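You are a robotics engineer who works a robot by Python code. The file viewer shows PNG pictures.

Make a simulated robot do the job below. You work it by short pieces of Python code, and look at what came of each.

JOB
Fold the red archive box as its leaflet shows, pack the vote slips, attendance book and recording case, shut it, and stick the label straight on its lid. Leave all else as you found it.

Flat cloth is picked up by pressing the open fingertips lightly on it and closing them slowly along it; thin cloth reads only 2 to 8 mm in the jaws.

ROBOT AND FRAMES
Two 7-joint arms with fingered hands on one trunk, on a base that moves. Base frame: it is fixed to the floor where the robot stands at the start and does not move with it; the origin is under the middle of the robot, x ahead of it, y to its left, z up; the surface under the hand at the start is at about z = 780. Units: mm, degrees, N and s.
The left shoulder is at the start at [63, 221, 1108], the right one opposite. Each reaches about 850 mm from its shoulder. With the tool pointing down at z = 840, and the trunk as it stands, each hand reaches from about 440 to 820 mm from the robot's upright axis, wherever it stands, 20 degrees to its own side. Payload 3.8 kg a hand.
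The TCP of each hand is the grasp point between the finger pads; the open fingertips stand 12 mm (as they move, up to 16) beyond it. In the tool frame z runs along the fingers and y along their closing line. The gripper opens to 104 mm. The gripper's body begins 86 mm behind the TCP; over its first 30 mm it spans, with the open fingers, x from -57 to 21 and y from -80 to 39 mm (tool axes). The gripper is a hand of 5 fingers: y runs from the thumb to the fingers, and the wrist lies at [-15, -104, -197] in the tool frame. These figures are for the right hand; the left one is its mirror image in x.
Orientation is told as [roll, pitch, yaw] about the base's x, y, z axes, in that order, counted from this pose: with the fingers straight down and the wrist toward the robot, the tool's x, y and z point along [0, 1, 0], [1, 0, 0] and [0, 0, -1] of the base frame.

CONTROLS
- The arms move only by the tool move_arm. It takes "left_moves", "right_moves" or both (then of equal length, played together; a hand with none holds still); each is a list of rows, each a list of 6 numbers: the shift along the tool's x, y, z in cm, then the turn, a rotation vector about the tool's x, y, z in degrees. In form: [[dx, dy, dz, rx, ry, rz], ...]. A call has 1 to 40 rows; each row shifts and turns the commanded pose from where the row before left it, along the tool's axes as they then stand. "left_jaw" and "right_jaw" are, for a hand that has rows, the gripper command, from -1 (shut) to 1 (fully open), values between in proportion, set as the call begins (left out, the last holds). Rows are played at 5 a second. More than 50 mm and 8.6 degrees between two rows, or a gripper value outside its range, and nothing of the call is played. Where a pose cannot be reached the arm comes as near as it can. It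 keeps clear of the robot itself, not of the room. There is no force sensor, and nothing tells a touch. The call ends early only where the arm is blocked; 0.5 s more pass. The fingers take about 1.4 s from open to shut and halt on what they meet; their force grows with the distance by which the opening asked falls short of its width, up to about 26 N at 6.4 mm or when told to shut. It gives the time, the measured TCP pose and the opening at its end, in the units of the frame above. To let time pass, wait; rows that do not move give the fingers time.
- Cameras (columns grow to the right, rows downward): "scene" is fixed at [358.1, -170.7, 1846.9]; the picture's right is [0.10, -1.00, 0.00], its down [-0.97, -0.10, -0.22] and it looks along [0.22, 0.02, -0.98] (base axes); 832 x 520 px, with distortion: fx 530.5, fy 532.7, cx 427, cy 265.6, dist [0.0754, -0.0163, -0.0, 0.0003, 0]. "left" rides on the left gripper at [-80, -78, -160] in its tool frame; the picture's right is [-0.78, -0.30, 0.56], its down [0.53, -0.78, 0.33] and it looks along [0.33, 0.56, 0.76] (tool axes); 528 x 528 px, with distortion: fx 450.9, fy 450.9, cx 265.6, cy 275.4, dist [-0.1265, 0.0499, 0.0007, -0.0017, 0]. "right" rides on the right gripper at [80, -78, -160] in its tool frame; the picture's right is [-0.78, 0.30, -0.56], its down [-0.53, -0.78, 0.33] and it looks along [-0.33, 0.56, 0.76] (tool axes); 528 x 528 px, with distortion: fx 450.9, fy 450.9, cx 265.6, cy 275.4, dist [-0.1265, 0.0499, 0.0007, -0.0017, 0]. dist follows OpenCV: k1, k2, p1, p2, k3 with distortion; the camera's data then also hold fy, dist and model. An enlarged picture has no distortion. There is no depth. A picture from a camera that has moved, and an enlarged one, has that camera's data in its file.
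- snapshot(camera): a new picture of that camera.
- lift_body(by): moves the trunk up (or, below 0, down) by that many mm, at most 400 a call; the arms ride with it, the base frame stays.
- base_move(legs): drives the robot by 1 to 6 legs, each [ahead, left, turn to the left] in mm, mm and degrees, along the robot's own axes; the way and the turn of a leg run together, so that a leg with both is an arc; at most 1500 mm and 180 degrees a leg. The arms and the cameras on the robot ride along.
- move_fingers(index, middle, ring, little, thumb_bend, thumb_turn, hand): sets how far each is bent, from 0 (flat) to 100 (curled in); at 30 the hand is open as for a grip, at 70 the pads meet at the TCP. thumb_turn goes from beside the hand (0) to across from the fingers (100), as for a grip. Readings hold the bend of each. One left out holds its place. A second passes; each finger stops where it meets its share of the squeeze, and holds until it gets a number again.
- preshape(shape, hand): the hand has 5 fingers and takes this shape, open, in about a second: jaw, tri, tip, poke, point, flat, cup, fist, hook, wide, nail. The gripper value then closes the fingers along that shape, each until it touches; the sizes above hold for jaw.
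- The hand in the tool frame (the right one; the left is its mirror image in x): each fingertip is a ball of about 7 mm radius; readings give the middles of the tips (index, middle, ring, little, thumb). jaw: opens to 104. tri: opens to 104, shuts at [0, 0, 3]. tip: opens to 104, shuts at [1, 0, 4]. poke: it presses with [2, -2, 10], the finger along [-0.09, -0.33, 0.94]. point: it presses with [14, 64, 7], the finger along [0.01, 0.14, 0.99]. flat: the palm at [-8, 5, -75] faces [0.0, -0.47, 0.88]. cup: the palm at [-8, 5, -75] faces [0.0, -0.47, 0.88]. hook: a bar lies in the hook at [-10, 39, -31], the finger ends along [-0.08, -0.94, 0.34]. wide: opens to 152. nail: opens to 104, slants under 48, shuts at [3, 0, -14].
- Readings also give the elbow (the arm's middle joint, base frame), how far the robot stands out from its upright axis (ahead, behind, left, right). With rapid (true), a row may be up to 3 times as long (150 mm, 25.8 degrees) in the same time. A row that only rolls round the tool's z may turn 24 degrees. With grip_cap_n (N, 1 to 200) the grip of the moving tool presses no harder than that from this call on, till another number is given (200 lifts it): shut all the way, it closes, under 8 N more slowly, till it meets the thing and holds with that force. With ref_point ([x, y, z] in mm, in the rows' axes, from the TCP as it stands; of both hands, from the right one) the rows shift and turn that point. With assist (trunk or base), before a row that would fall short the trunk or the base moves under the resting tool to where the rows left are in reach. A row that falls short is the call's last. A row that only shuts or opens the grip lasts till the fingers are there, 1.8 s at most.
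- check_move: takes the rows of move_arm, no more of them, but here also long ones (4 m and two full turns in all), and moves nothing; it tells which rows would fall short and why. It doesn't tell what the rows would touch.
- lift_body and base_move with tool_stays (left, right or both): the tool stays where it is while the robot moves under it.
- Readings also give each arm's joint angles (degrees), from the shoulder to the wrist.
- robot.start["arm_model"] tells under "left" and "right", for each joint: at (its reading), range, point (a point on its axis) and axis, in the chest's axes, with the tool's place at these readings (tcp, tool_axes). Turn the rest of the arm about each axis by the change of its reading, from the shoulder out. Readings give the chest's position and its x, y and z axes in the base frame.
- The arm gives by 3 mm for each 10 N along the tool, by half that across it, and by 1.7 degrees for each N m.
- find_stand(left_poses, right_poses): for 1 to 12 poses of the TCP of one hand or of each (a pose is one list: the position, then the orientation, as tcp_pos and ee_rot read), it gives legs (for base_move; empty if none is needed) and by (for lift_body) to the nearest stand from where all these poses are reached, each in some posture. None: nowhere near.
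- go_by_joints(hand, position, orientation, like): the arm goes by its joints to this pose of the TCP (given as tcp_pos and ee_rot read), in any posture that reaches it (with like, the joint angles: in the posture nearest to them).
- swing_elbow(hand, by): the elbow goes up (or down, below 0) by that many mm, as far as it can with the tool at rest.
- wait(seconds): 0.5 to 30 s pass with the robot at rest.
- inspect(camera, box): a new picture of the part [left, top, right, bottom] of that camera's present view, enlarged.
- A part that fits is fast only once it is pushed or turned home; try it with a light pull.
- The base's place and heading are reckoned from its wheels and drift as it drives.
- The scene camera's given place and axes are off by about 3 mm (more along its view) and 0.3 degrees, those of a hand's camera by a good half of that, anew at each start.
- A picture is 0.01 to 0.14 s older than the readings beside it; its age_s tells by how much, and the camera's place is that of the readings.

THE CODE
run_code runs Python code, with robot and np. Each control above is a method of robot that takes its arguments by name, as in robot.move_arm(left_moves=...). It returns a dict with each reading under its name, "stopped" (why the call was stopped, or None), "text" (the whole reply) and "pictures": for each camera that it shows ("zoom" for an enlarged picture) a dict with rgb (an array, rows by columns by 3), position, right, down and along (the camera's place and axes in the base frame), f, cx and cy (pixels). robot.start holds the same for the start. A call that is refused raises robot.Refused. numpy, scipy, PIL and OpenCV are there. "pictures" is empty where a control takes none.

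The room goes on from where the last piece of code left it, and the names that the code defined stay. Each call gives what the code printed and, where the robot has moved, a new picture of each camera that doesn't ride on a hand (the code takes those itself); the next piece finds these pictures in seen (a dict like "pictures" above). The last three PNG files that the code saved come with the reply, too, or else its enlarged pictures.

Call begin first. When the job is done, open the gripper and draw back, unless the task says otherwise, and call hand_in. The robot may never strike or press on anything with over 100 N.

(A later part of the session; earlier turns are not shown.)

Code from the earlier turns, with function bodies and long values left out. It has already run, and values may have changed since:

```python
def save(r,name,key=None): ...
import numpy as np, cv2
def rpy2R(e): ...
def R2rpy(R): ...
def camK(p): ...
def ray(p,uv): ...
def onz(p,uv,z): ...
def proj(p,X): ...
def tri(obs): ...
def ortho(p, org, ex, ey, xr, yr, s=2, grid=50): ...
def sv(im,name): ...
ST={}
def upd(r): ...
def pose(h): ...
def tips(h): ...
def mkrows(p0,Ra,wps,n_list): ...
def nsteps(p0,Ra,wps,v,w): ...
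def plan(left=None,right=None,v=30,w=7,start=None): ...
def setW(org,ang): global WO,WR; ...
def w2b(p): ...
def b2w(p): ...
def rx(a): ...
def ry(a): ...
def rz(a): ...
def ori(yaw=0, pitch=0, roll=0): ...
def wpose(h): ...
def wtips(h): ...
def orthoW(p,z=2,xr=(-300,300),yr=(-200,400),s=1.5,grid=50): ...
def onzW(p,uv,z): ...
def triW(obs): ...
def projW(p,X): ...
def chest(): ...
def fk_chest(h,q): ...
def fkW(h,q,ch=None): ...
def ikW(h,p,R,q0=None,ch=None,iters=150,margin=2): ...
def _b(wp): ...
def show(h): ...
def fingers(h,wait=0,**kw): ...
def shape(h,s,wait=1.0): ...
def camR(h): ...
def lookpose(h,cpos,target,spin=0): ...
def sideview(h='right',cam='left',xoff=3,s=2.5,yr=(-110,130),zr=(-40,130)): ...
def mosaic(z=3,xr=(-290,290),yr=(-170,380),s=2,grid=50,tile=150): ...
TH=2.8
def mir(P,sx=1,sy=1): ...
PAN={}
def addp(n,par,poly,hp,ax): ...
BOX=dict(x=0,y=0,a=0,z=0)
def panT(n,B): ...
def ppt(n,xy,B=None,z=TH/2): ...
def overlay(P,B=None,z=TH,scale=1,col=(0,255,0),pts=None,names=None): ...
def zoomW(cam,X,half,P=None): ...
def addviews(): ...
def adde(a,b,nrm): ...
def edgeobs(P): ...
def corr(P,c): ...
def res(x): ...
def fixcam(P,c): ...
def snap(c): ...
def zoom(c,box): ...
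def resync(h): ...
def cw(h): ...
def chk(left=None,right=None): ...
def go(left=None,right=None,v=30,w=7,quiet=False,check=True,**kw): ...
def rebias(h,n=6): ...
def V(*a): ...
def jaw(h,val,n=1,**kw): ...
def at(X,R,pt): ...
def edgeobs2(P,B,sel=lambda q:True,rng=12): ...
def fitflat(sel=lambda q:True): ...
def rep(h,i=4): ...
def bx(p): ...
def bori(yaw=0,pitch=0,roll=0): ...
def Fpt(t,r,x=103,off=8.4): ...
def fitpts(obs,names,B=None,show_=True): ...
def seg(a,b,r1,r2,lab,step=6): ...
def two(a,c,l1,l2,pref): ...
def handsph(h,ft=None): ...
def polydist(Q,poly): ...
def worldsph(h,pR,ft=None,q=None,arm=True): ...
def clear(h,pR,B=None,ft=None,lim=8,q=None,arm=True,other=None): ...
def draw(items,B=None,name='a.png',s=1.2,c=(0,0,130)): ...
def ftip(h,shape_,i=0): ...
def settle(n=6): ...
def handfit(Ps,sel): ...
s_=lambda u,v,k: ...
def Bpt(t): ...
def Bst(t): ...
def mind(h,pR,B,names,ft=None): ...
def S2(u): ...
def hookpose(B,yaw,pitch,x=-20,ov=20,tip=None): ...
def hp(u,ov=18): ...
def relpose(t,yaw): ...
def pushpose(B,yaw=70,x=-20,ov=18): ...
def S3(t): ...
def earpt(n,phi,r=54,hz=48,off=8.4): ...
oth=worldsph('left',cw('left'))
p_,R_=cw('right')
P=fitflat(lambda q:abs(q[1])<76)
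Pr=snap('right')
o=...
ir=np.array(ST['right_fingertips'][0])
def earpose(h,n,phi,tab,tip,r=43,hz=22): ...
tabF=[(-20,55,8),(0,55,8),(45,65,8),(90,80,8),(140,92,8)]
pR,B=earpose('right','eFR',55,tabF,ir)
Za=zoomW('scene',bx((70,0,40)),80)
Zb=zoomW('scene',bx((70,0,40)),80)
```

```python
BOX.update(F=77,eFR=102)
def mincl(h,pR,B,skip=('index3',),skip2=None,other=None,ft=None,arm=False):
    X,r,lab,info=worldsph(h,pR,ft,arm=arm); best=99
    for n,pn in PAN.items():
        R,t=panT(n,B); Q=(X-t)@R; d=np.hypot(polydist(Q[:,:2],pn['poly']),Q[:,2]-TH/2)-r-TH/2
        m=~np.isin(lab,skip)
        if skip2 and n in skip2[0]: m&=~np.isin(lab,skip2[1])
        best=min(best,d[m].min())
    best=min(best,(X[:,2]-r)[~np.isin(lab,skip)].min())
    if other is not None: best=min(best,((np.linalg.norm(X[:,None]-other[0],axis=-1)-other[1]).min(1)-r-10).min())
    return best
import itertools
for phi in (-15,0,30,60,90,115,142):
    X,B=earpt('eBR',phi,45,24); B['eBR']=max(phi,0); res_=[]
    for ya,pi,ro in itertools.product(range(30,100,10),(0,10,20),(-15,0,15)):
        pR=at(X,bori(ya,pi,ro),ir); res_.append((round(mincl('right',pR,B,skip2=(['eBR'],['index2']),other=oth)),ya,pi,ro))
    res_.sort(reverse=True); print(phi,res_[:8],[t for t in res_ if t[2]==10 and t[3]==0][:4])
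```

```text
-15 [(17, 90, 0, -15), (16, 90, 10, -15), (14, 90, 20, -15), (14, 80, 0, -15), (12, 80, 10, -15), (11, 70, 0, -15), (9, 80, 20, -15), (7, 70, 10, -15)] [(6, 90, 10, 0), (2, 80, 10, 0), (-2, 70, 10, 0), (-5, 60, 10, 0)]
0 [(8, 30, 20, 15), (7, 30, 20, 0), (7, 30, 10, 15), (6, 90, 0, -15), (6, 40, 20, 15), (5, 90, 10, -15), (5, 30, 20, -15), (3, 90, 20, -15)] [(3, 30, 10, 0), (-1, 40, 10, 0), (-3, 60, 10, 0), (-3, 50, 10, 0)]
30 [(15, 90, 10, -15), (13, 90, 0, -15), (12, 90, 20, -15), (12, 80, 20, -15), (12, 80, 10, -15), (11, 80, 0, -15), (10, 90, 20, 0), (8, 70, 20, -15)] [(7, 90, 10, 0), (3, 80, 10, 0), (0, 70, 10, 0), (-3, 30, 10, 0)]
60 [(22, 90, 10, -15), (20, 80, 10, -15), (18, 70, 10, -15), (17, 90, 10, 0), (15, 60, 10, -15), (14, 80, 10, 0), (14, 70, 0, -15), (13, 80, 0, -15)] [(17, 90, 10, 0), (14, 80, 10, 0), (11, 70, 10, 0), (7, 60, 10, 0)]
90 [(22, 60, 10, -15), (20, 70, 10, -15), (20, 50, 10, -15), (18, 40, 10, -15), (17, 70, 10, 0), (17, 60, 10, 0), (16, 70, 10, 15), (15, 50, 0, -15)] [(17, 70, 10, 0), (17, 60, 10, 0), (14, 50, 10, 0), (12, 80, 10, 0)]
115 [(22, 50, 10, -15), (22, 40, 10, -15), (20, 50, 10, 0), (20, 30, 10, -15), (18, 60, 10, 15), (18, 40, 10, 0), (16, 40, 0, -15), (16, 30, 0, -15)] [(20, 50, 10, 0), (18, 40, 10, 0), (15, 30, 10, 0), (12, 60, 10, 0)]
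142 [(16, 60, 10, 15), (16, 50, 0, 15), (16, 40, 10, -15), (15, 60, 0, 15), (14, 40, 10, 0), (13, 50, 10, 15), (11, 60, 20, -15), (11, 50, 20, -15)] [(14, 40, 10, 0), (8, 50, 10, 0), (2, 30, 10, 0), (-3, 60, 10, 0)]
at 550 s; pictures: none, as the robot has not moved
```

```python
def earpose(h,n,phi,tab,tip,hz=23):
    tab=np.array(tab,float); s=1 if h=='right' else -1
    ya,pi,ro,r=[np.interp(phi,tab[:,0],tab[:,i]) for i in (1,2,3,4)]
    X,B=earpt(n,phi,r,hz); B[n]=max(phi,0)
    return at(X,bori(s*ya,pi,s*ro),tip),B
tabB=[(-18,80,8,-16,52),(0,80,8,-16,52),(30,78,10,-15,48),(60,70,10,-15,45),(90,60,10,-15,44),(115,50,10,-12,44),(142,45,10,-8,44)]
for phi in (-18,0,30,60,90,115,142):
    pR,B=earpose('right','eBR',phi,tabB,ir); print(phi,clear('right',pR,B,other=oth,lim=12))
pR,B=earpose('right','eBR',-18,tabB,ir)
p_,R_=cw('right'); wp=[(p_+[70,0,20],R_),(pR[0]+[65,-20,20],pR[1]),(pR[0]+[45,3,0],pR[1]),pR]
for w_ in wp: print(clear('right',w_,BOX,lim=12))
go(right=wp[:3]); go(right=wp[3],v=12)
go(right=[earpose('right','eBR',t,tabB,ir)[0] for t in (-5,10,25,40,55,70,85,100,115,130,142)],v=6); rep('right',0)
Za=zoomW('scene',bx((70,0,40)),80); sv(overlay(Za,{**BOX,'eBR':138},z=1.4,scale=1.3),'a.png')
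go(right=[earpose('right','eBR',t,tabB,ir)[0] for t in (125,110,95,80,65)],v=10)
Zb=zoomW('scene',bx((70,0,40)),80); sv(overlay(Zb,{**BOX,'eBR':100},z=1.4,scale=1.3),'b.png')
```

```text
-18   q[86, 20, -72, 11, 120, -92, -86] SHORT 2 mm 1 deg
0 eBR/index3:0 eBR/index2:1 eBR/index1:3  q[82, 31, -72, 31, 122, -87, -78]
30 eBR/index3:2 eBR/index2:5 eBR/index1:11  q[76, 44, -71, 55, 124, -78, -71]
60 eBR/index3:3 eBR/index2:8  q[72, 54, -71, 74, 124, -64, -59]
90 eBR/index3:3 eBR/index2:10  q[70, 60, -72, 89, 118, -50, -44]
115 eBR/index3:3 eBR/index2:10  q[70, 64, -76, 101, 103, -37, -22]
142 eBR/index3:3 DR/palm:10 eBR/index2:10  q[73, 62, -79, 106, 83, -33, -2]
  q[67, 81, -69, 105, 123, -53, -65]
  q[87, 26, -73, 11, 121, -98, -89]
  q[84, 28, -67, 19, 116, -92, -85] SHORT 14 mm 2 deg
  q[86, 20, -72, 11, 120, -92, -86] SHORT 2 mm 1 deg
Traceback (most recent call last):
  File "code69", line 13, in <module>
    go(right=wp[:3]); go(right=wp[3],v=12)
    ~~^^^^^^^^^^^^^^
  File "code17", line 36, in go
    if 'every row' not in t: raise RuntimeError('not run: '+t)
                             ^^^^^^^^^^^^^^^^^^^^^^^^^^^^^^^^^
RuntimeError: not run: right hand would fall short: row 5, 6 (row 5: the arm is stretched; short by 5.0 mm and 1.0 degrees; the last pose is in reach with the trunk moved by -150.0 mm; with assist the robot looks for a place from which the rows are in reach)
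at 553 s; pictures: scene
```

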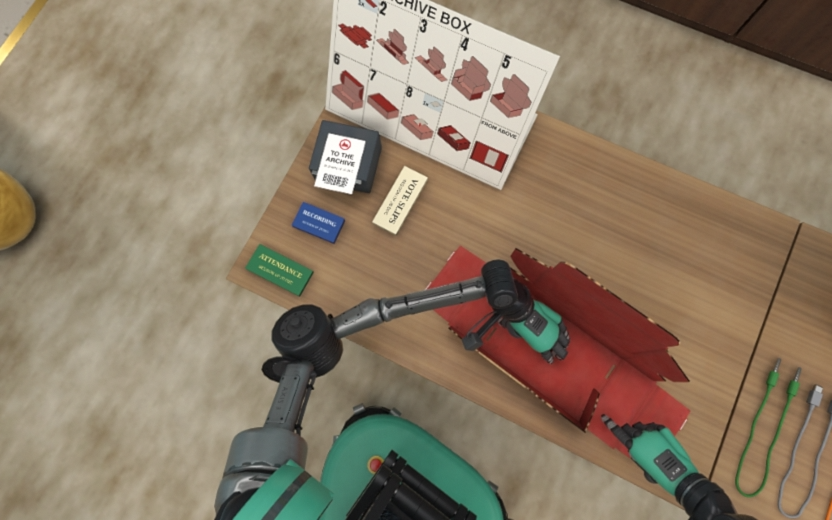

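```python
tabB=[(-18,76,8,-9,56),(0,78,8,-12,55),(30,78,10,-15,48),(60,70,10,-15,45),(90,60,10,-15,44),(115,52,10,-10,44),(142,46,10,-3,44)]
for phi in (-10,0,30,60,90,115,142):
    pR,B=earpose('right','eBR',phi,tabB,ir); print(phi,clear('right',pR,B,other=oth,lim=12))
pR,B=earpose('right','eBR',-10,tabB,ir)
p_,R_=cw('right'); wp=[(p_+[70,0,20],R_),(pR[0]+[55,-35,15],pR[1]),(pR[0]+[40,-2,0],pR[1]),pR]
for w_ in wp: print(clear('right',w_,BOX,lim=12))
go(right=wp[:3]); go(right=wp[3],v=12)
go(right=[earpose('right','eBR',t,tabB,ir)[0] for t in (0,10,25,40,55,70,85,100,115,130,142)],v=6); rep('right',0)
Za=zoomW('scene',bx((70,0,40)),80); sv(overlay(Za,{**BOX,'eBR':138},z=1.4,scale=1.3),'a.png')
go(right=[earpose('right','eBR',t,tabB,ir)[0] for t in (125,110,95,80,65)],v=10)
Zb=zoomW('scene',bx((70,0,40)),80); sv(overlay(Zb,{**BOX,'eBR':100},z=1.4,scale=1.3),'b.png')
```

```text
-10 eBR/index1:7 eBR/index2:7 eBR/index3:8  q[79, 38, -71, 45, 121, -78, -74]
0 eBR/index2:-1 eBR/index3:-1 eBR/index1:1  q[79, 39, -71, 45, 121, -80, -74]
30 eBR/index3:2 eBR/index2:5 eBR/index1:11  q[76, 44, -71, 55, 124, -78, -71]
60 eBR/index3:3 eBR/index2:8  q[72, 54, -71, 74, 124, -64, -59]
90 eBR/index3:3 eBR/index2:10  q[70, 60, -72, 89, 118, -50, -44]
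115 eBR/index3:3 eBR/index2:10  q[71, 64, -76, 101, 102, -37, -25]
142 eBR/index3:3 eBR/index2:10 DR/palm:11  q[73, 63, -79, 108, 75, -33, 1]
  q[67, 81, -69, 105, 123, -53, -65]
  q[78, 50, -70, 55, 123, -80, -75]
  q[80, 39, -71, 38, 122, -82, -80]
eBR/index1:7 eBR/index2:7 eBR/index3:8  q[79, 38, -71, 45, 121, -78, -74]
right at [270.4  34.4  18.5] err [-1.2  2.4  0.6] rot err [ 0.  -0.1  0.3] q [ 81.  38. -71.  37. 122. -83. -80.]
right at [231.   35.7  19.3] err [-0.7  1.8  1.4] rot err [-0.  -0.2  0.3] q [ 80.  38. -73.  44. 122. -78. -75.]
right at [132.3 -41.9  17. ] err [-0.7  0.9  1.2] rot err [0.1 0.  0.1] q [ 78.  63. -85. 108.  76. -31.   2.]
[-0.7  0.9  1.2  0.1  0.   0.1] [93.4 -4.2 22.4] [1.2, 54.2, 4.3]
right at [199.2 -27.4  16.2] err [-1.3  2.3  0.6] rot err [0. 0. 0.] q [ 74.  55. -75.  76. 125. -61. -57.]
at 571 s; pictures: scene, a.png, b.png
```

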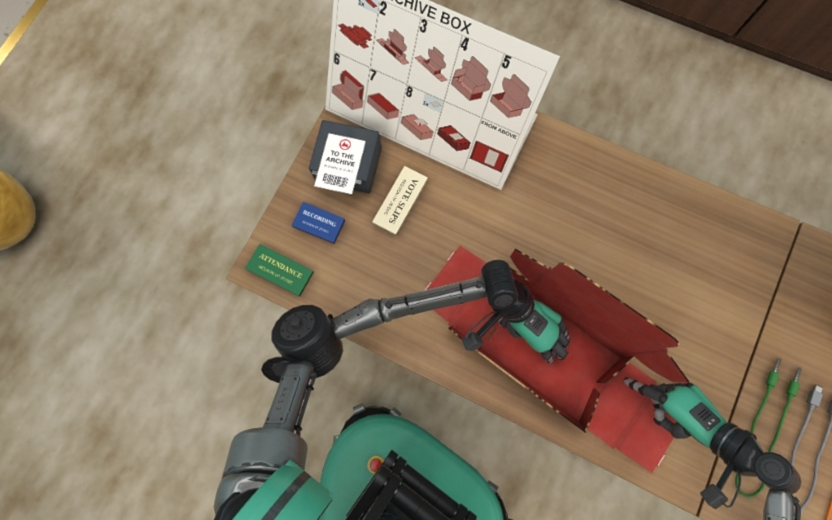

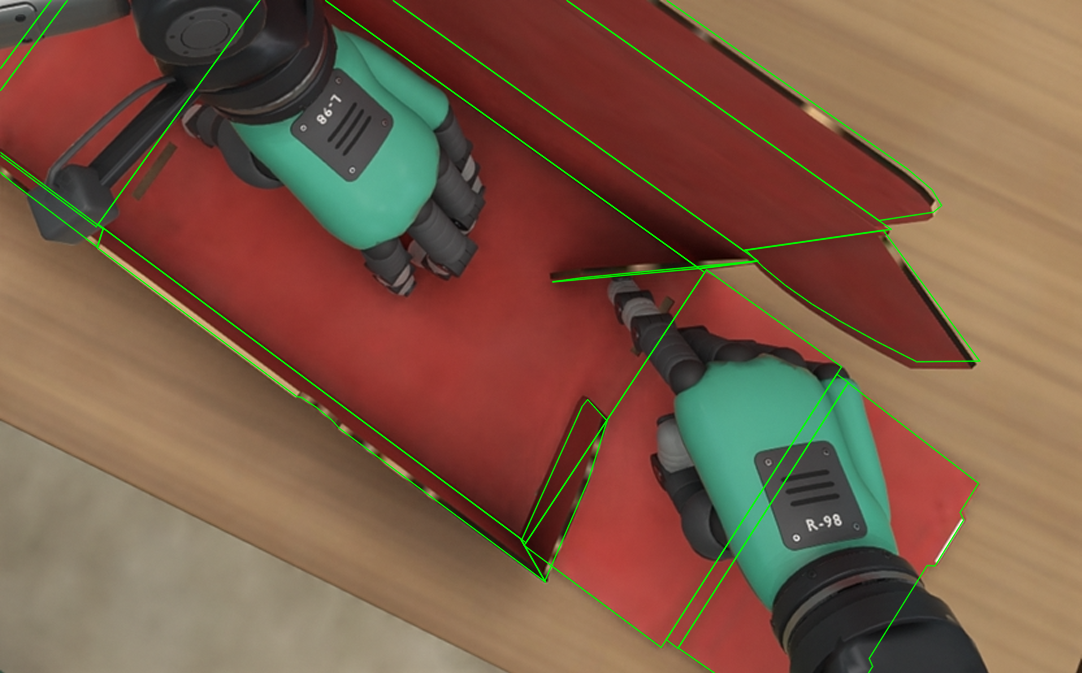

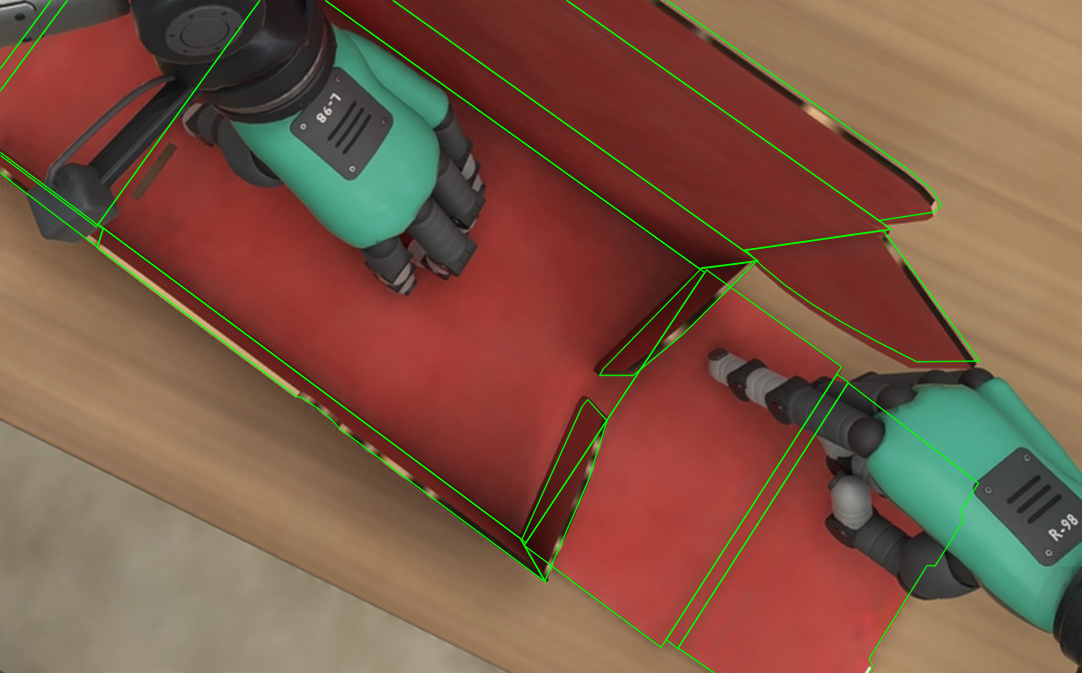

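```python
BOX.update(B=91.2,eBR=101)
p_,R_=cw('right')
go(right=[(p_+[50,-10,30],R_),(V(260,-60,130),bori(80))],left=[(bx((-50,-10,110)),bori(-90)),(V(-280,-110,110),ori(-60))])
shape('left','poke',0); shape('right','jaw',1.5); jaw('right',0.5); fingers('left',index=30,wait=0.5)
print(ST['left_fingertips'],ST['right_fingertips'])
HR=(bx((32,-12,7.5)),bori(90)); print(clear('right',HR,lim=14))
go(right=[(bx((200,-12,120)),bori(90)),(HR[0]+[0,0,110],HR[1])]); go(right=(HR[0]+[0,0,18],HR[1]),v=20); go(right=HR,v=5)
P=fitflat(lambda q:abs(q[1])<76)
oth=worldsph('right',cw('right')); il=np.array(ST['left_fingertips'][0])
tabF=[(-20,58,8,0,50),(0,58,8,0,50),(45,65,8,0,45),(90,80,8,0,43),(142,92,8,0,43)]
for phi in (-18,0,30,60,90,115,142):
    pR,B=earpose('left','eFL',phi,tabF,il); print(phi,clear('left',pR,B,other=oth,lim=12))
for phi in (-10,0,30,60,90,115,142):
    pR,B=earpose('left','eBL',phi,tabB,il); B['eFL']=102; print(phi,clear('left',pR,B,other=oth,lim=12))
```

```text
left at [-280.4 -108.1  110.8] err [-0.4  1.9  0.8] rot err [ 0.1 -0.2 -0.1] q [ 47.  78. -35. 113. 102. -64. -34.]
right at [259.  -58.1 131. ] err [-1.   1.9  1. ] rot err [-0.2 -0.3  0. ] q [ 87.  67. -72.  92. 115. -75. -58.]
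[[-4.6, 46.1, 5.6], [9.0, -4.8, -47.0], [24.9, -7.1, -54.7], [36.7, -9.0, -61.5], [-6.3, -2.5, -40.8]] [[5.7, 46.2, 3.0], [-10.8, 46.5, 4.2], [-28.1, 47.0, 0.3], [-42.9, 46.8, -13.8], [-1.0, -47.2, 2.9]]
base/middle3:-6 base/index3:-5 base/thumb3:-5 table/middle3:-4 base/ring3:-3 table/index3:-2 table/thumb3:-2 table/ring3:0 eFR/thumb2:7  q[80, 38, -82, 87, 101, -58, -49]
right at [ 34.3 -55.7 117.5] err [-0.3 -1.   0. ] rot err [-0.  -0.2  0. ] q [ 89.  39. -76.  92. 104. -68. -41.]
right at [ 35.1 -53.4  24.8] err [ 0.5  1.3 -0.7] rot err [ 0.1 -0.   0.1] q [ 82.  38. -81.  88. 102. -59. -48.]
right at [ 33.6 -52.8  12.4] err [-1.   2.   4.9] rot err [0.3 0.3 0.1] q [ 80.  38. -81.  87. 101. -58. -49.]
box [2.93, -41.77, -1.16] 37 0.17
-18 eFL/middle1:12 table/index3:12  q[30, 84, -42, 126, 96, -34, -33]
0 eFL/index3:0 eFL/index2:1 eFL/index1:4 eFL/middle1:5 eFL/middle2:5  q[32, 82, -42, 123, 97, -37, -35]
30 eFL/index3:0 eFL/index2:4 eFL/index1:9  q[37, 74, -41, 115, 98, -46, -41]
60 eFL/index3:0 eFL/index2:6  q[42, 64, -41, 107, 99, -57, -48]
90 eFL/index3:0 eFL/index2:7  q[48, 54, -42, 98, 99, -68, -57]
115 eFL/index3:0 eFL/index2:7  q[51, 49, -43, 94, 99, -72, -60]
142 eFL/index3:0 eFL/index2:6  q[53, 45, -45, 92, 99, -76, -64]
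-10 eBL/index2:8 eBL/index3:9 eBL/index1:10  q[75, 26, -45, 35, 97, -87, -76]
0 eBL/index2:0 eBL/index3:0 eBL/index1:3  q[75, 26, -46, 35, 98, -89, -76]
30 eBL/index3:0 eBL/index2:5  q[68, 31, -45, 47, 101, -88, -69]
60 eBL/index3:0 eBL/index2:7  q[58, 41, -43, 69, 102, -77, -55]
90 eBL/index3:0 eBL/index2:8  q[51, 47, -42, 85, 99, -65, -40]
115 eBL/index3:0 eBL/index2:8  q[48, 51, -44, 97, 87, -54, -25]
142 eBL/index3:0 eBL/index2:7  q[48, 51, -48, 105, 69, -49, -8]
at 590 s; pictures: scene, 712_zoom.png
```

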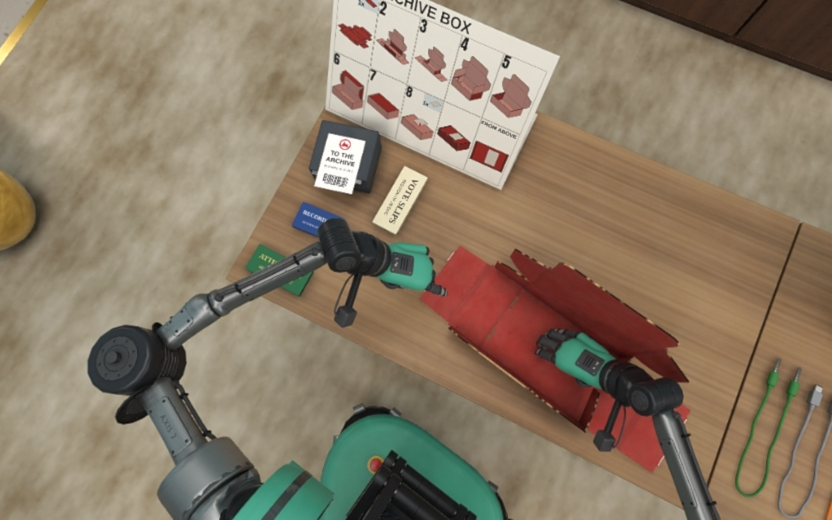

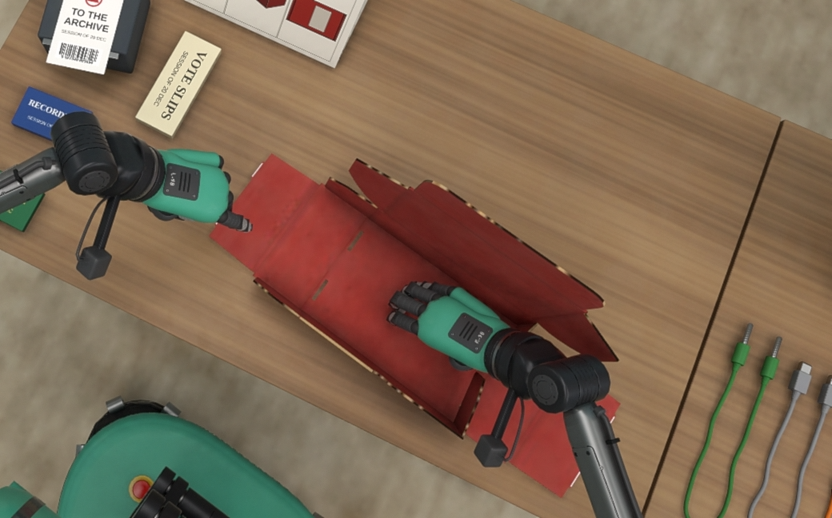

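```python
fingers('left',index=30,wait=1.0); il=np.array(ST['left_fingertips'][0]); print(il)
pR,B=earpose('left','eFL',-20,tabF,il)
wp=[(pR[0]+[-25,-15,70],pR[1]),(pR[0]+[-10,-10,10],pR[1]),pR]
for w_ in wp: print(clear('left',w_,BOX,lim=12))
go(left=wp,v=20)
go(left=[earpose('left','eFL',t,tabF,il)[0] for t in (-5,10,25,40,55,70,85,100,115,130,142)],v=6); rep('left',0)
Za=zoomW('scene',bx((-70,0,40)),80); sv(overlay(Za,{**BOX,'eFL':138},z=1.4,scale=1.3),'a.png')
sv(overlay(snap('right'),{**BOX,'eFL':138},z=1.4,scale=1.5),'c.png')
```

```text
[-6.2 58.8  2.6]
  q[34, 100, -39, 131, 116, -33, -42]
  q[29, 90, -42, 128, 101, -31, -36]
table/index3:11  q[30, 85, -42, 126, 95, -33, -33]
left at [-214.7 -170.1   13.2] err [-1.6 -1.9  0.6] rot err [-0.3 -0.2  0.2] q [ 31.  85. -44. 126.  96. -33. -33.]
left at [-146.9  -79.5   26. ] err [-3.2 -0.5  0.4] rot err [ 0.1 -0.2  0.2] q [ 56.  47. -49.  92. 102. -74. -64.]
[-3.2 -0.5  0.4  0.1 -0.2  0.2] [-90.  -87.4  32. ] [-5.0, 57.5, 2.2]
at 602 s; pictures: scene, a.png, c.png
```

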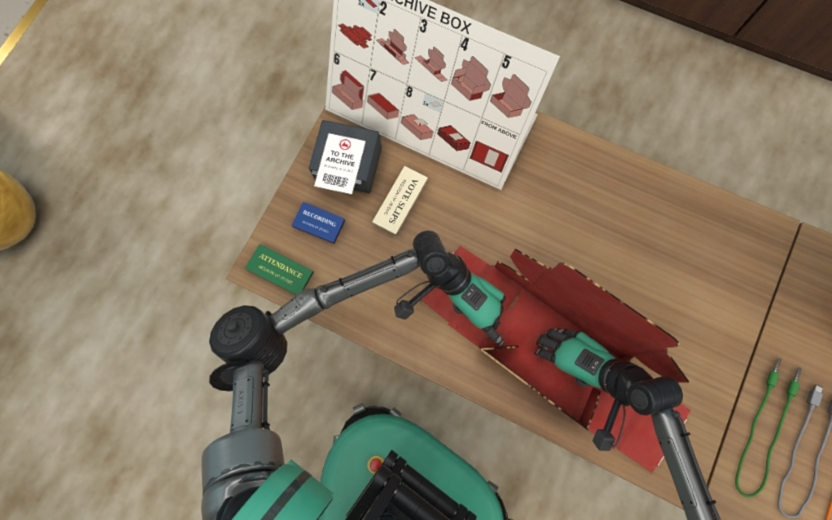

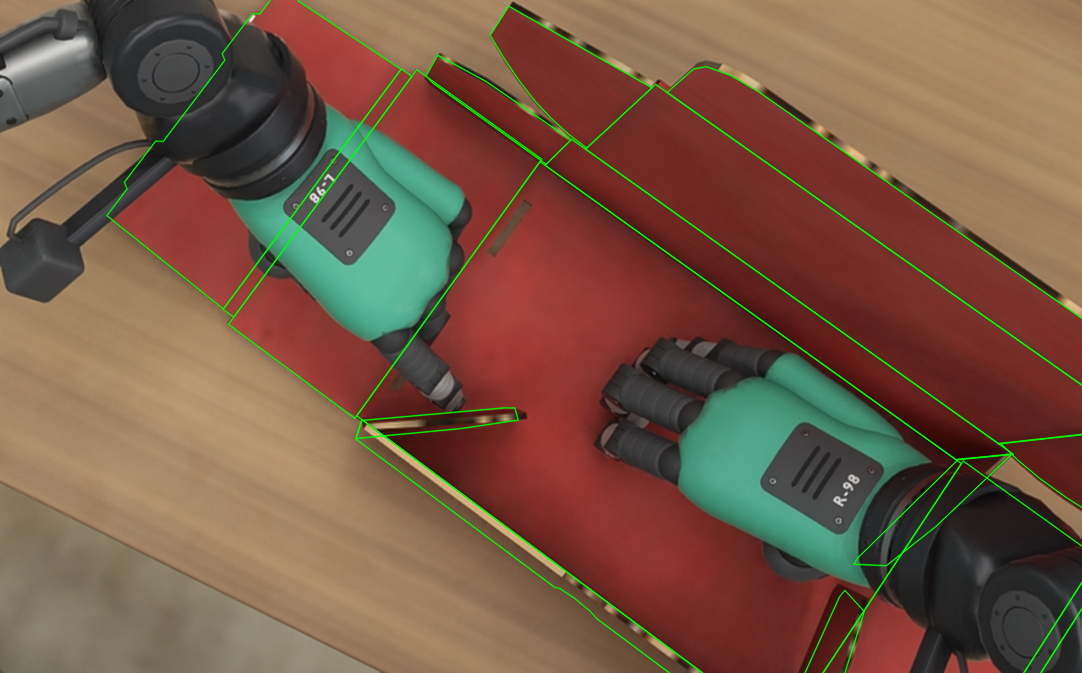

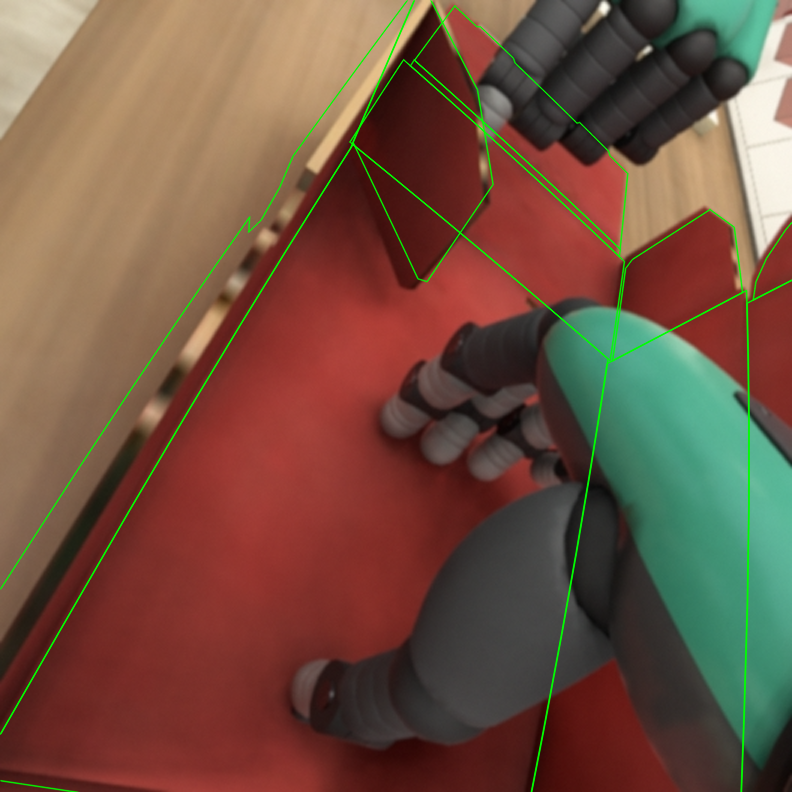

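```python
BOX['F']=82
go(left=[earpose('left','eFL',t,tabF,il)[0] for t in (125,110,95,80,65)],v=10)
BOX['eFL']=103
pR,B=earpose('left','eBL',-10,tabB,il)
p_,R_=cw('left'); wp=[(p_+[-70,0,20],R_),(pR[0]+[-55,-35,15],pR[1]),(pR[0]+[-40,-2,0],pR[1]),pR]
for w_ in wp: print(clear('left',w_,BOX,lim=12))
go(left=wp[:3]); go(left=wp[3],v=12)
go(left=[earpose('left','eBL',t,tabB,il)[0] for t in (0,10,25,40,55,70,85,100,115,130,141)],v=6); rep('left',0)
Za=zoomW('scene',bx((-70,0,40)),80); sv(overlay(Za,{**BOX,'eBL':138},z=1.4,scale=1.3),'a.png')
go(left=[earpose('left','eBL',t,tabB,il)[0] for t in (125,110,95,80,65)],v=10)
p_,R_=cw('left'); go(left=[(p_+[-60,-20,40],R_),(V(-290,-110,130),ori(-50))])
BOX['eBL']=101
Zb=zoomW('scene',bx((-20,0,40)),90); sv(overlay(Zb,z=1.4,scale=1.5),'b.png')
Pl=snap('left'); sv(overlay(Pl,z=1.4,scale=2),'c.png')
```

```text
left at [-200.5  -93.2   23.9] err [-2.2 -0.3  0.3] rot err [ 0.2 -0.  -0.2] q [ 46.  63. -45. 105. 101. -57. -51.]
  q[44, 70, -40, 101, 111, -62, -60]
  q[70, 39, -48, 50, 105, -88, -73]
  q[78, 27, -50, 27, 102, -89, -82]
eBL/index2:9 eBL/index3:9 eBL/index1:10  q[76, 27, -50, 35, 101, -85, -76]
left at [-262.9   45.4   19.3] err [ 0.2 -0.   1.2] rot err [ 0.1  0.1 -0.1] q [ 78.  27. -48.  26.  99. -90. -83.]
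left at [-223.5   46.5   17.4] err [-0.4 -0.9 -0.7] rot err [-0.2  0.  -0.4] q [ 75.  26. -47.  35.  98. -87. -76.]
left at [-131.   -34.5   17.7] err [-0.5 -0.   2. ] rot err [ 0.1 -0.2  0.3] q [ 51.  53. -51. 105.  71. -46.  -8.]
[-0.5 -0.   2.   0.1 -0.2  0.3] [-86.4   0.6  25.4] [-5.1, 57.0, 2.8]
left at [-194.3  -17.4   15.9] err [0.8 0.2 1.3] rot err [ 0.1 -0.2  0. ] q [ 59.  44. -47.  72. 106. -73. -53.]
left at [-288.5 -111.2  129.1] err [ 1.5 -1.2 -0.9] rot err [ 0.4  0.2 -0.3] q [ 53.  84. -39. 117. 101. -60. -23.]
at 618 s; pictures: scene, a.png, b.png, c.png
```

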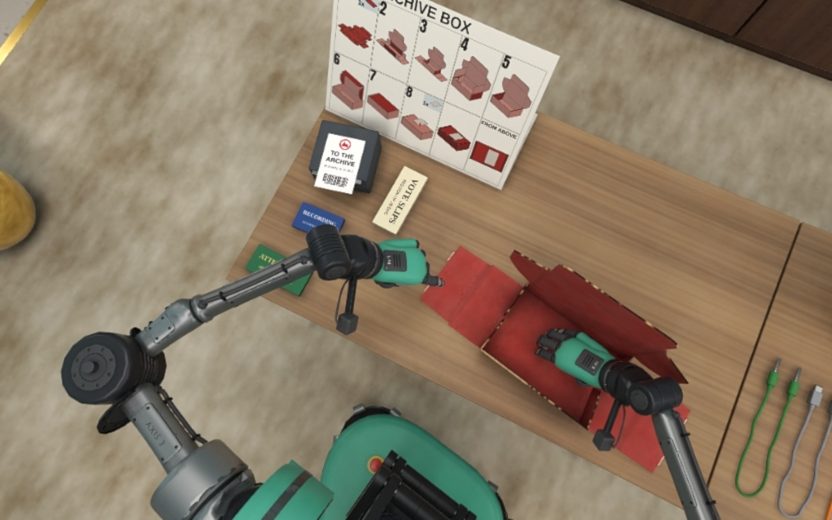

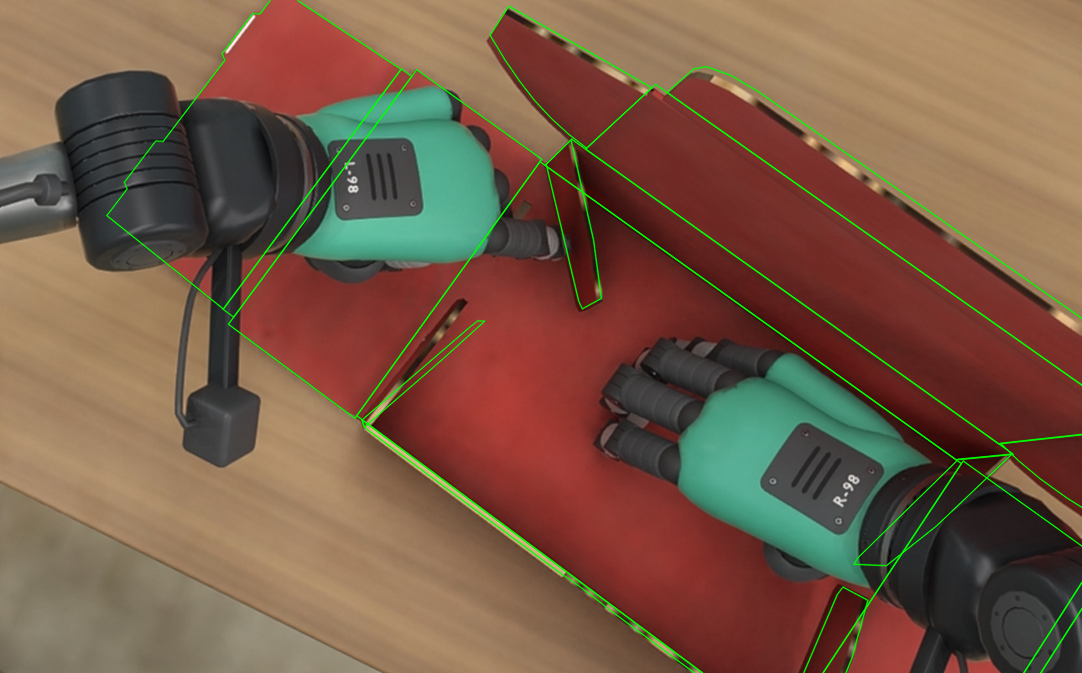

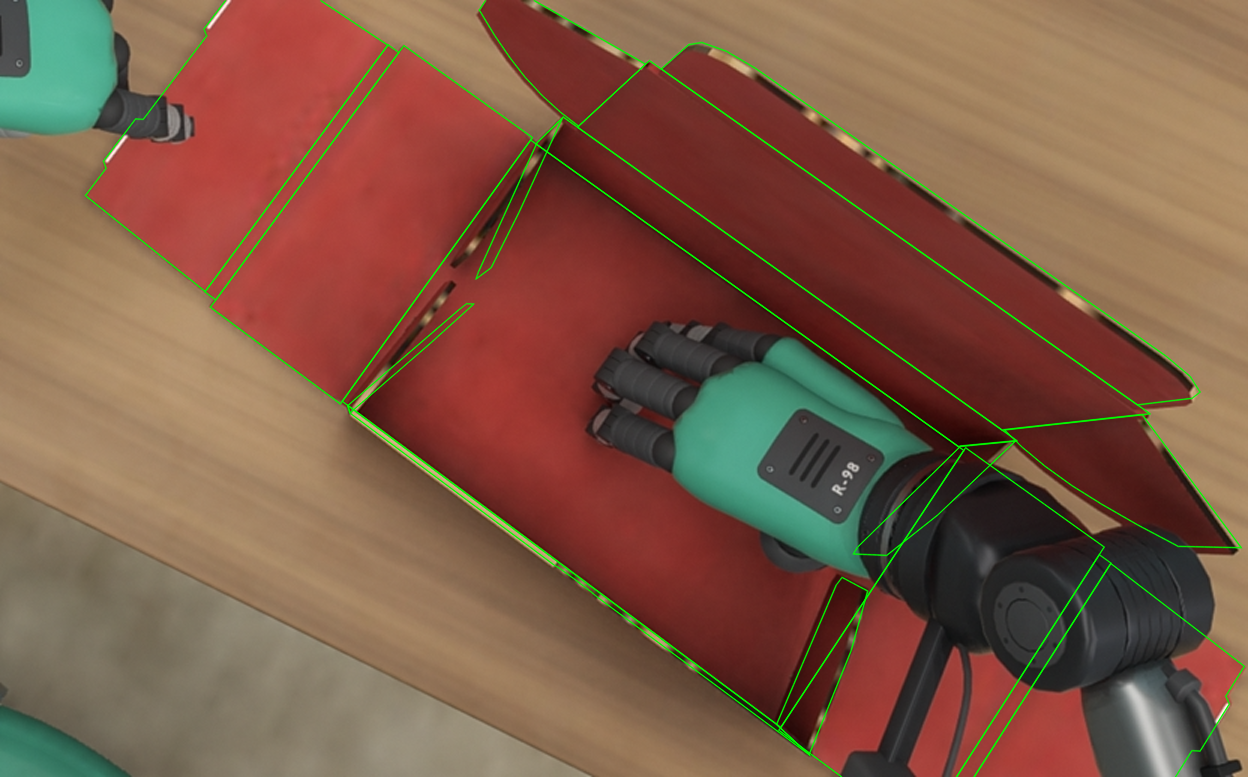

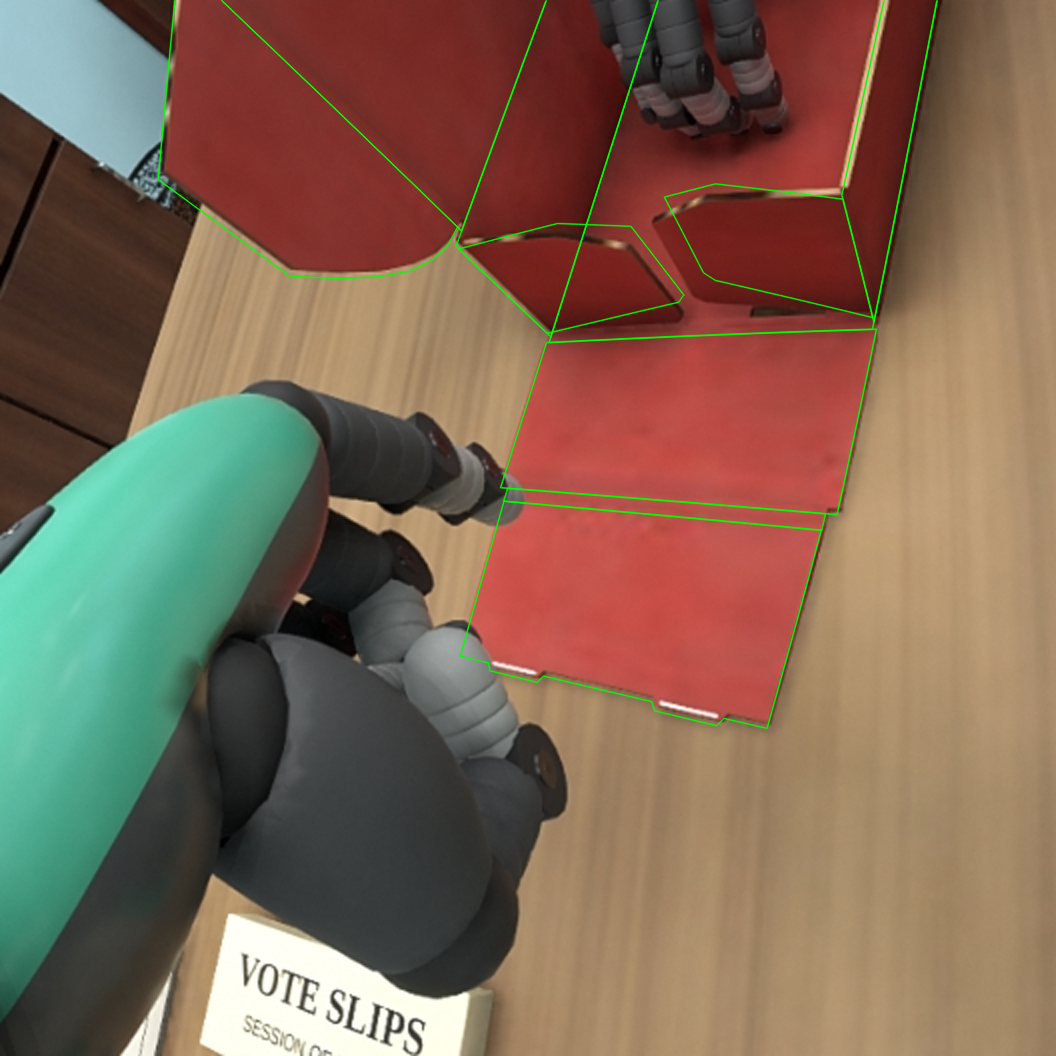

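```python
BOX.update(eFL=94,eBL=93,B=92)
def lidpush(t,R):
    B={**BOX,'B':t,'lid':0}
    return at(ppt('lid',(-60,280),B,TH+7),R,il),B
Rl=bori(-35,35)
for t in (100,92,80,70):
    pR,B=lidpush(t,Rl); print(t,clear('left',pR,B if t<93 else BOX,other=oth,lim=15))
go(left=[(V(-220,-90,190),bori(-45,20)),lidpush(100,Rl)[0]])
go(left=[lidpush(t,Rl)[0] for t in (92,85,78,70)],v=10)
go(left=[lidpush(t,Rl)[0] for t in (78,85,92,100)],v=12)
go(left=[(V(-220,-90,190),bori(-45,20)),(V(-290,-110,130),ori(-50))])
shape('left','jaw',1.0)
Zb=zoomW('scene',bx((-20,30,60)),110); sv(overlay(Zb,{**BOX,'B':82,'lid':-3},z=1.4,scale=1.5),'b.png')
```

```text
100   q[47, 60, -43, 129, 37, -37, 34]
92 lid/index3:0 T/index3:9 lid/index2:11 T/index2:12  q[51, 56, -43, 123, 41, -37, 28]
80 lid/index3:0 T/index3:10 lid/index2:12 T/index2:14  q[55, 50, -45, 113, 46, -37, 20]
70 lid/index3:0 T/index3:10 lid/index2:14  q[57, 45, -45, 105, 50, -35, 13]
left at [-91.4 -44.7 169.9] err [-0.6  0.5  0.2] rot err [0.2 0.1 0. ] q [ 46.  59. -41. 129.  38. -38.  32.]
left at [-90.6  62.1 164.2] err [-2.   1.6 -0.6] rot err [ 0.1  0.1 -0.1] q [ 60.  47. -50. 105.  50. -33.  16.]
left at [-91.9 -46.4 172. ] err [-1.2 -1.1  2.3] rot err [0.1 0.  0.2] q [ 46.  59. -41. 130.  37. -38.  33.]
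left at [-289.9 -109.6  131.7] err [0.1 0.4 1.7] rot err [ 0.   0.  -0.2] q [ 52.  84. -38. 116. 101. -60. -23.]
at 632 s; pictures: scene, b.png
```

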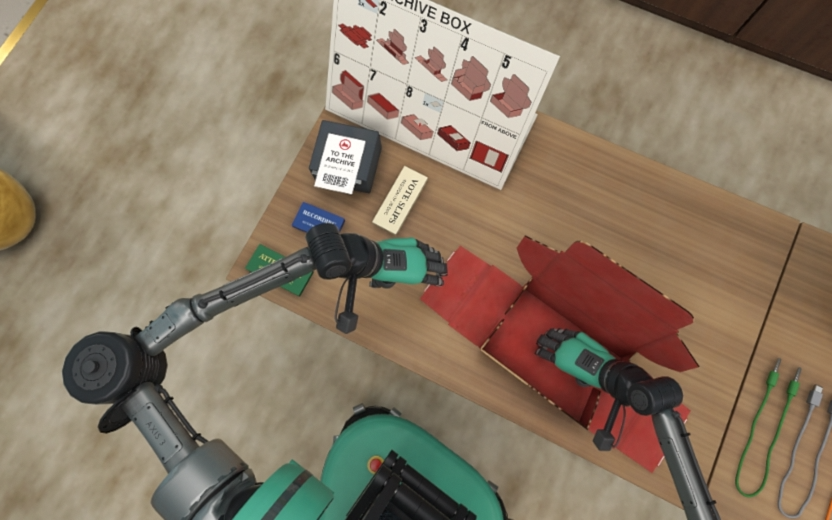

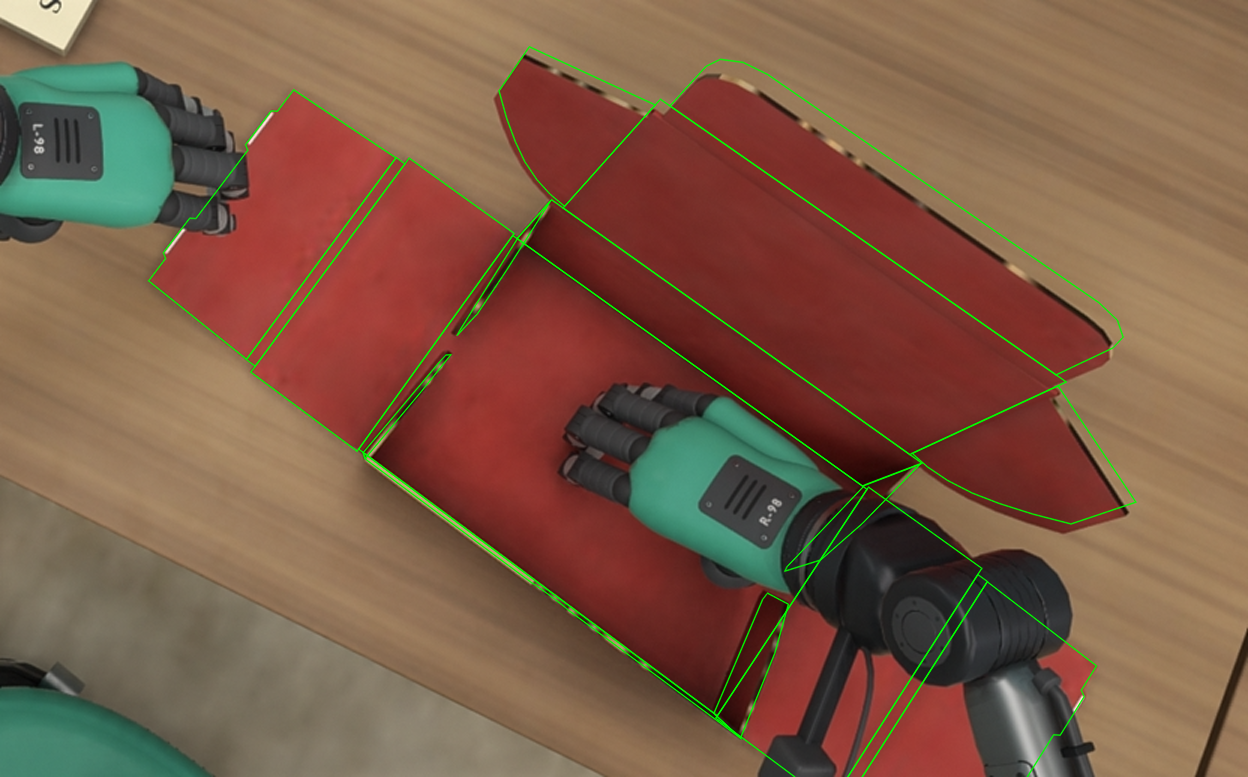

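```python
BOX.update(B=82,lid=-0.5)
p_,R_=cw('right'); go(right=[(p_+[0,0,115],R_),(V(330,-90,120),bori(90,15))],v=25)
shape('left','tri',0); shape('right','flat',1.5); jaw('left',0.0); shape('right','flat',0.5)
print(ST['right_fingertips'],ST['left_fingertips'])
P=fitflat(lambda q:abs(q[1])<76)
g=bx((-25,-80,0))
print(clear('left',(g+[0,0,45],bori(0)),lim=14))
go(left=[(g+[-80,20,130],bori(-15)),(g+[0,0,115],bori(0))]); go(left=(g+[0,0,45],bori(0)),v=15)
jaw('left',-1); upd(robot.wait(seconds=0.5)); print(ST['left_fingertips'],ST['left_finger_gap'])
go(left=[(g+[0,9,70],bori(0)),(g+[0,23,95],bori(0))],v=8)
Zs=zoomW('scene',bx((0,20,40)),140); Bt={**BOX,'tx':-19,'z':24.5,'y':BOX['y']+4}; sv(overlay(Zs,Bt,scale=1.5),'a.png')
Pr=snap('right'); sv(overlay(Pr,Bt,scale=2),'b.png')
```

```text
right at [331.6 -87.2 119.6] err [ 1.6  2.8 -0.4] rot err [-0.1  0.   0.1] q [ 76.  73. -65.  80. 135. -85. -86.]
[[10.9, 94.7, -20.6], [-11.2, 105.8, -18.6], [-31.7, 97.3, -24.4], [-55.1, 75.3, -34.9], [40.6, 56.2, -47.1]] [[-9.5, 32.8, 4.0], [9.1, 32.3, 4.8], [25.0, -7.4, -55.4], [37.4, -7.7, -62.1], [0.0, -33.9, 3.2]]
box [2.71, -41.74, -1.13] 49 0.19
F/ring2:1 F/ring3:1 F/little2:11 F/little3:11  q[57, 28, -65, 122, 21, -99, 69]
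left at [ -25.3 -122.   116.2] err [-1.4 -0.7  1.2] rot err [-0.1  0.1  0.1] q [  69.   28.  -64.  124.   33. -105.   72.]
left at [ -24.2 -122.5   46.1] err [-0.4 -1.3  1.1] rot err [ 0.   0.  -0.2] q [ 64.  31. -71. 122.  25. -96.  74.]
[[-7.2, 4.7, 4.1], [9.4, 3.7, 4.1], [25.6, -6.8, -63.5], [37.2, -6.9, -68.9], [-0.7, -7.8, 3.3]] 0.0
left at [-22.6 -97.7  94.8] err [ 1.3  0.5 -0.2] rot err [-0.1  0.1 -0.2] q [  68.   28.  -65.  120.   31. -100.   70.]
at 655 s; pictures: scene, a.png, b.png
```

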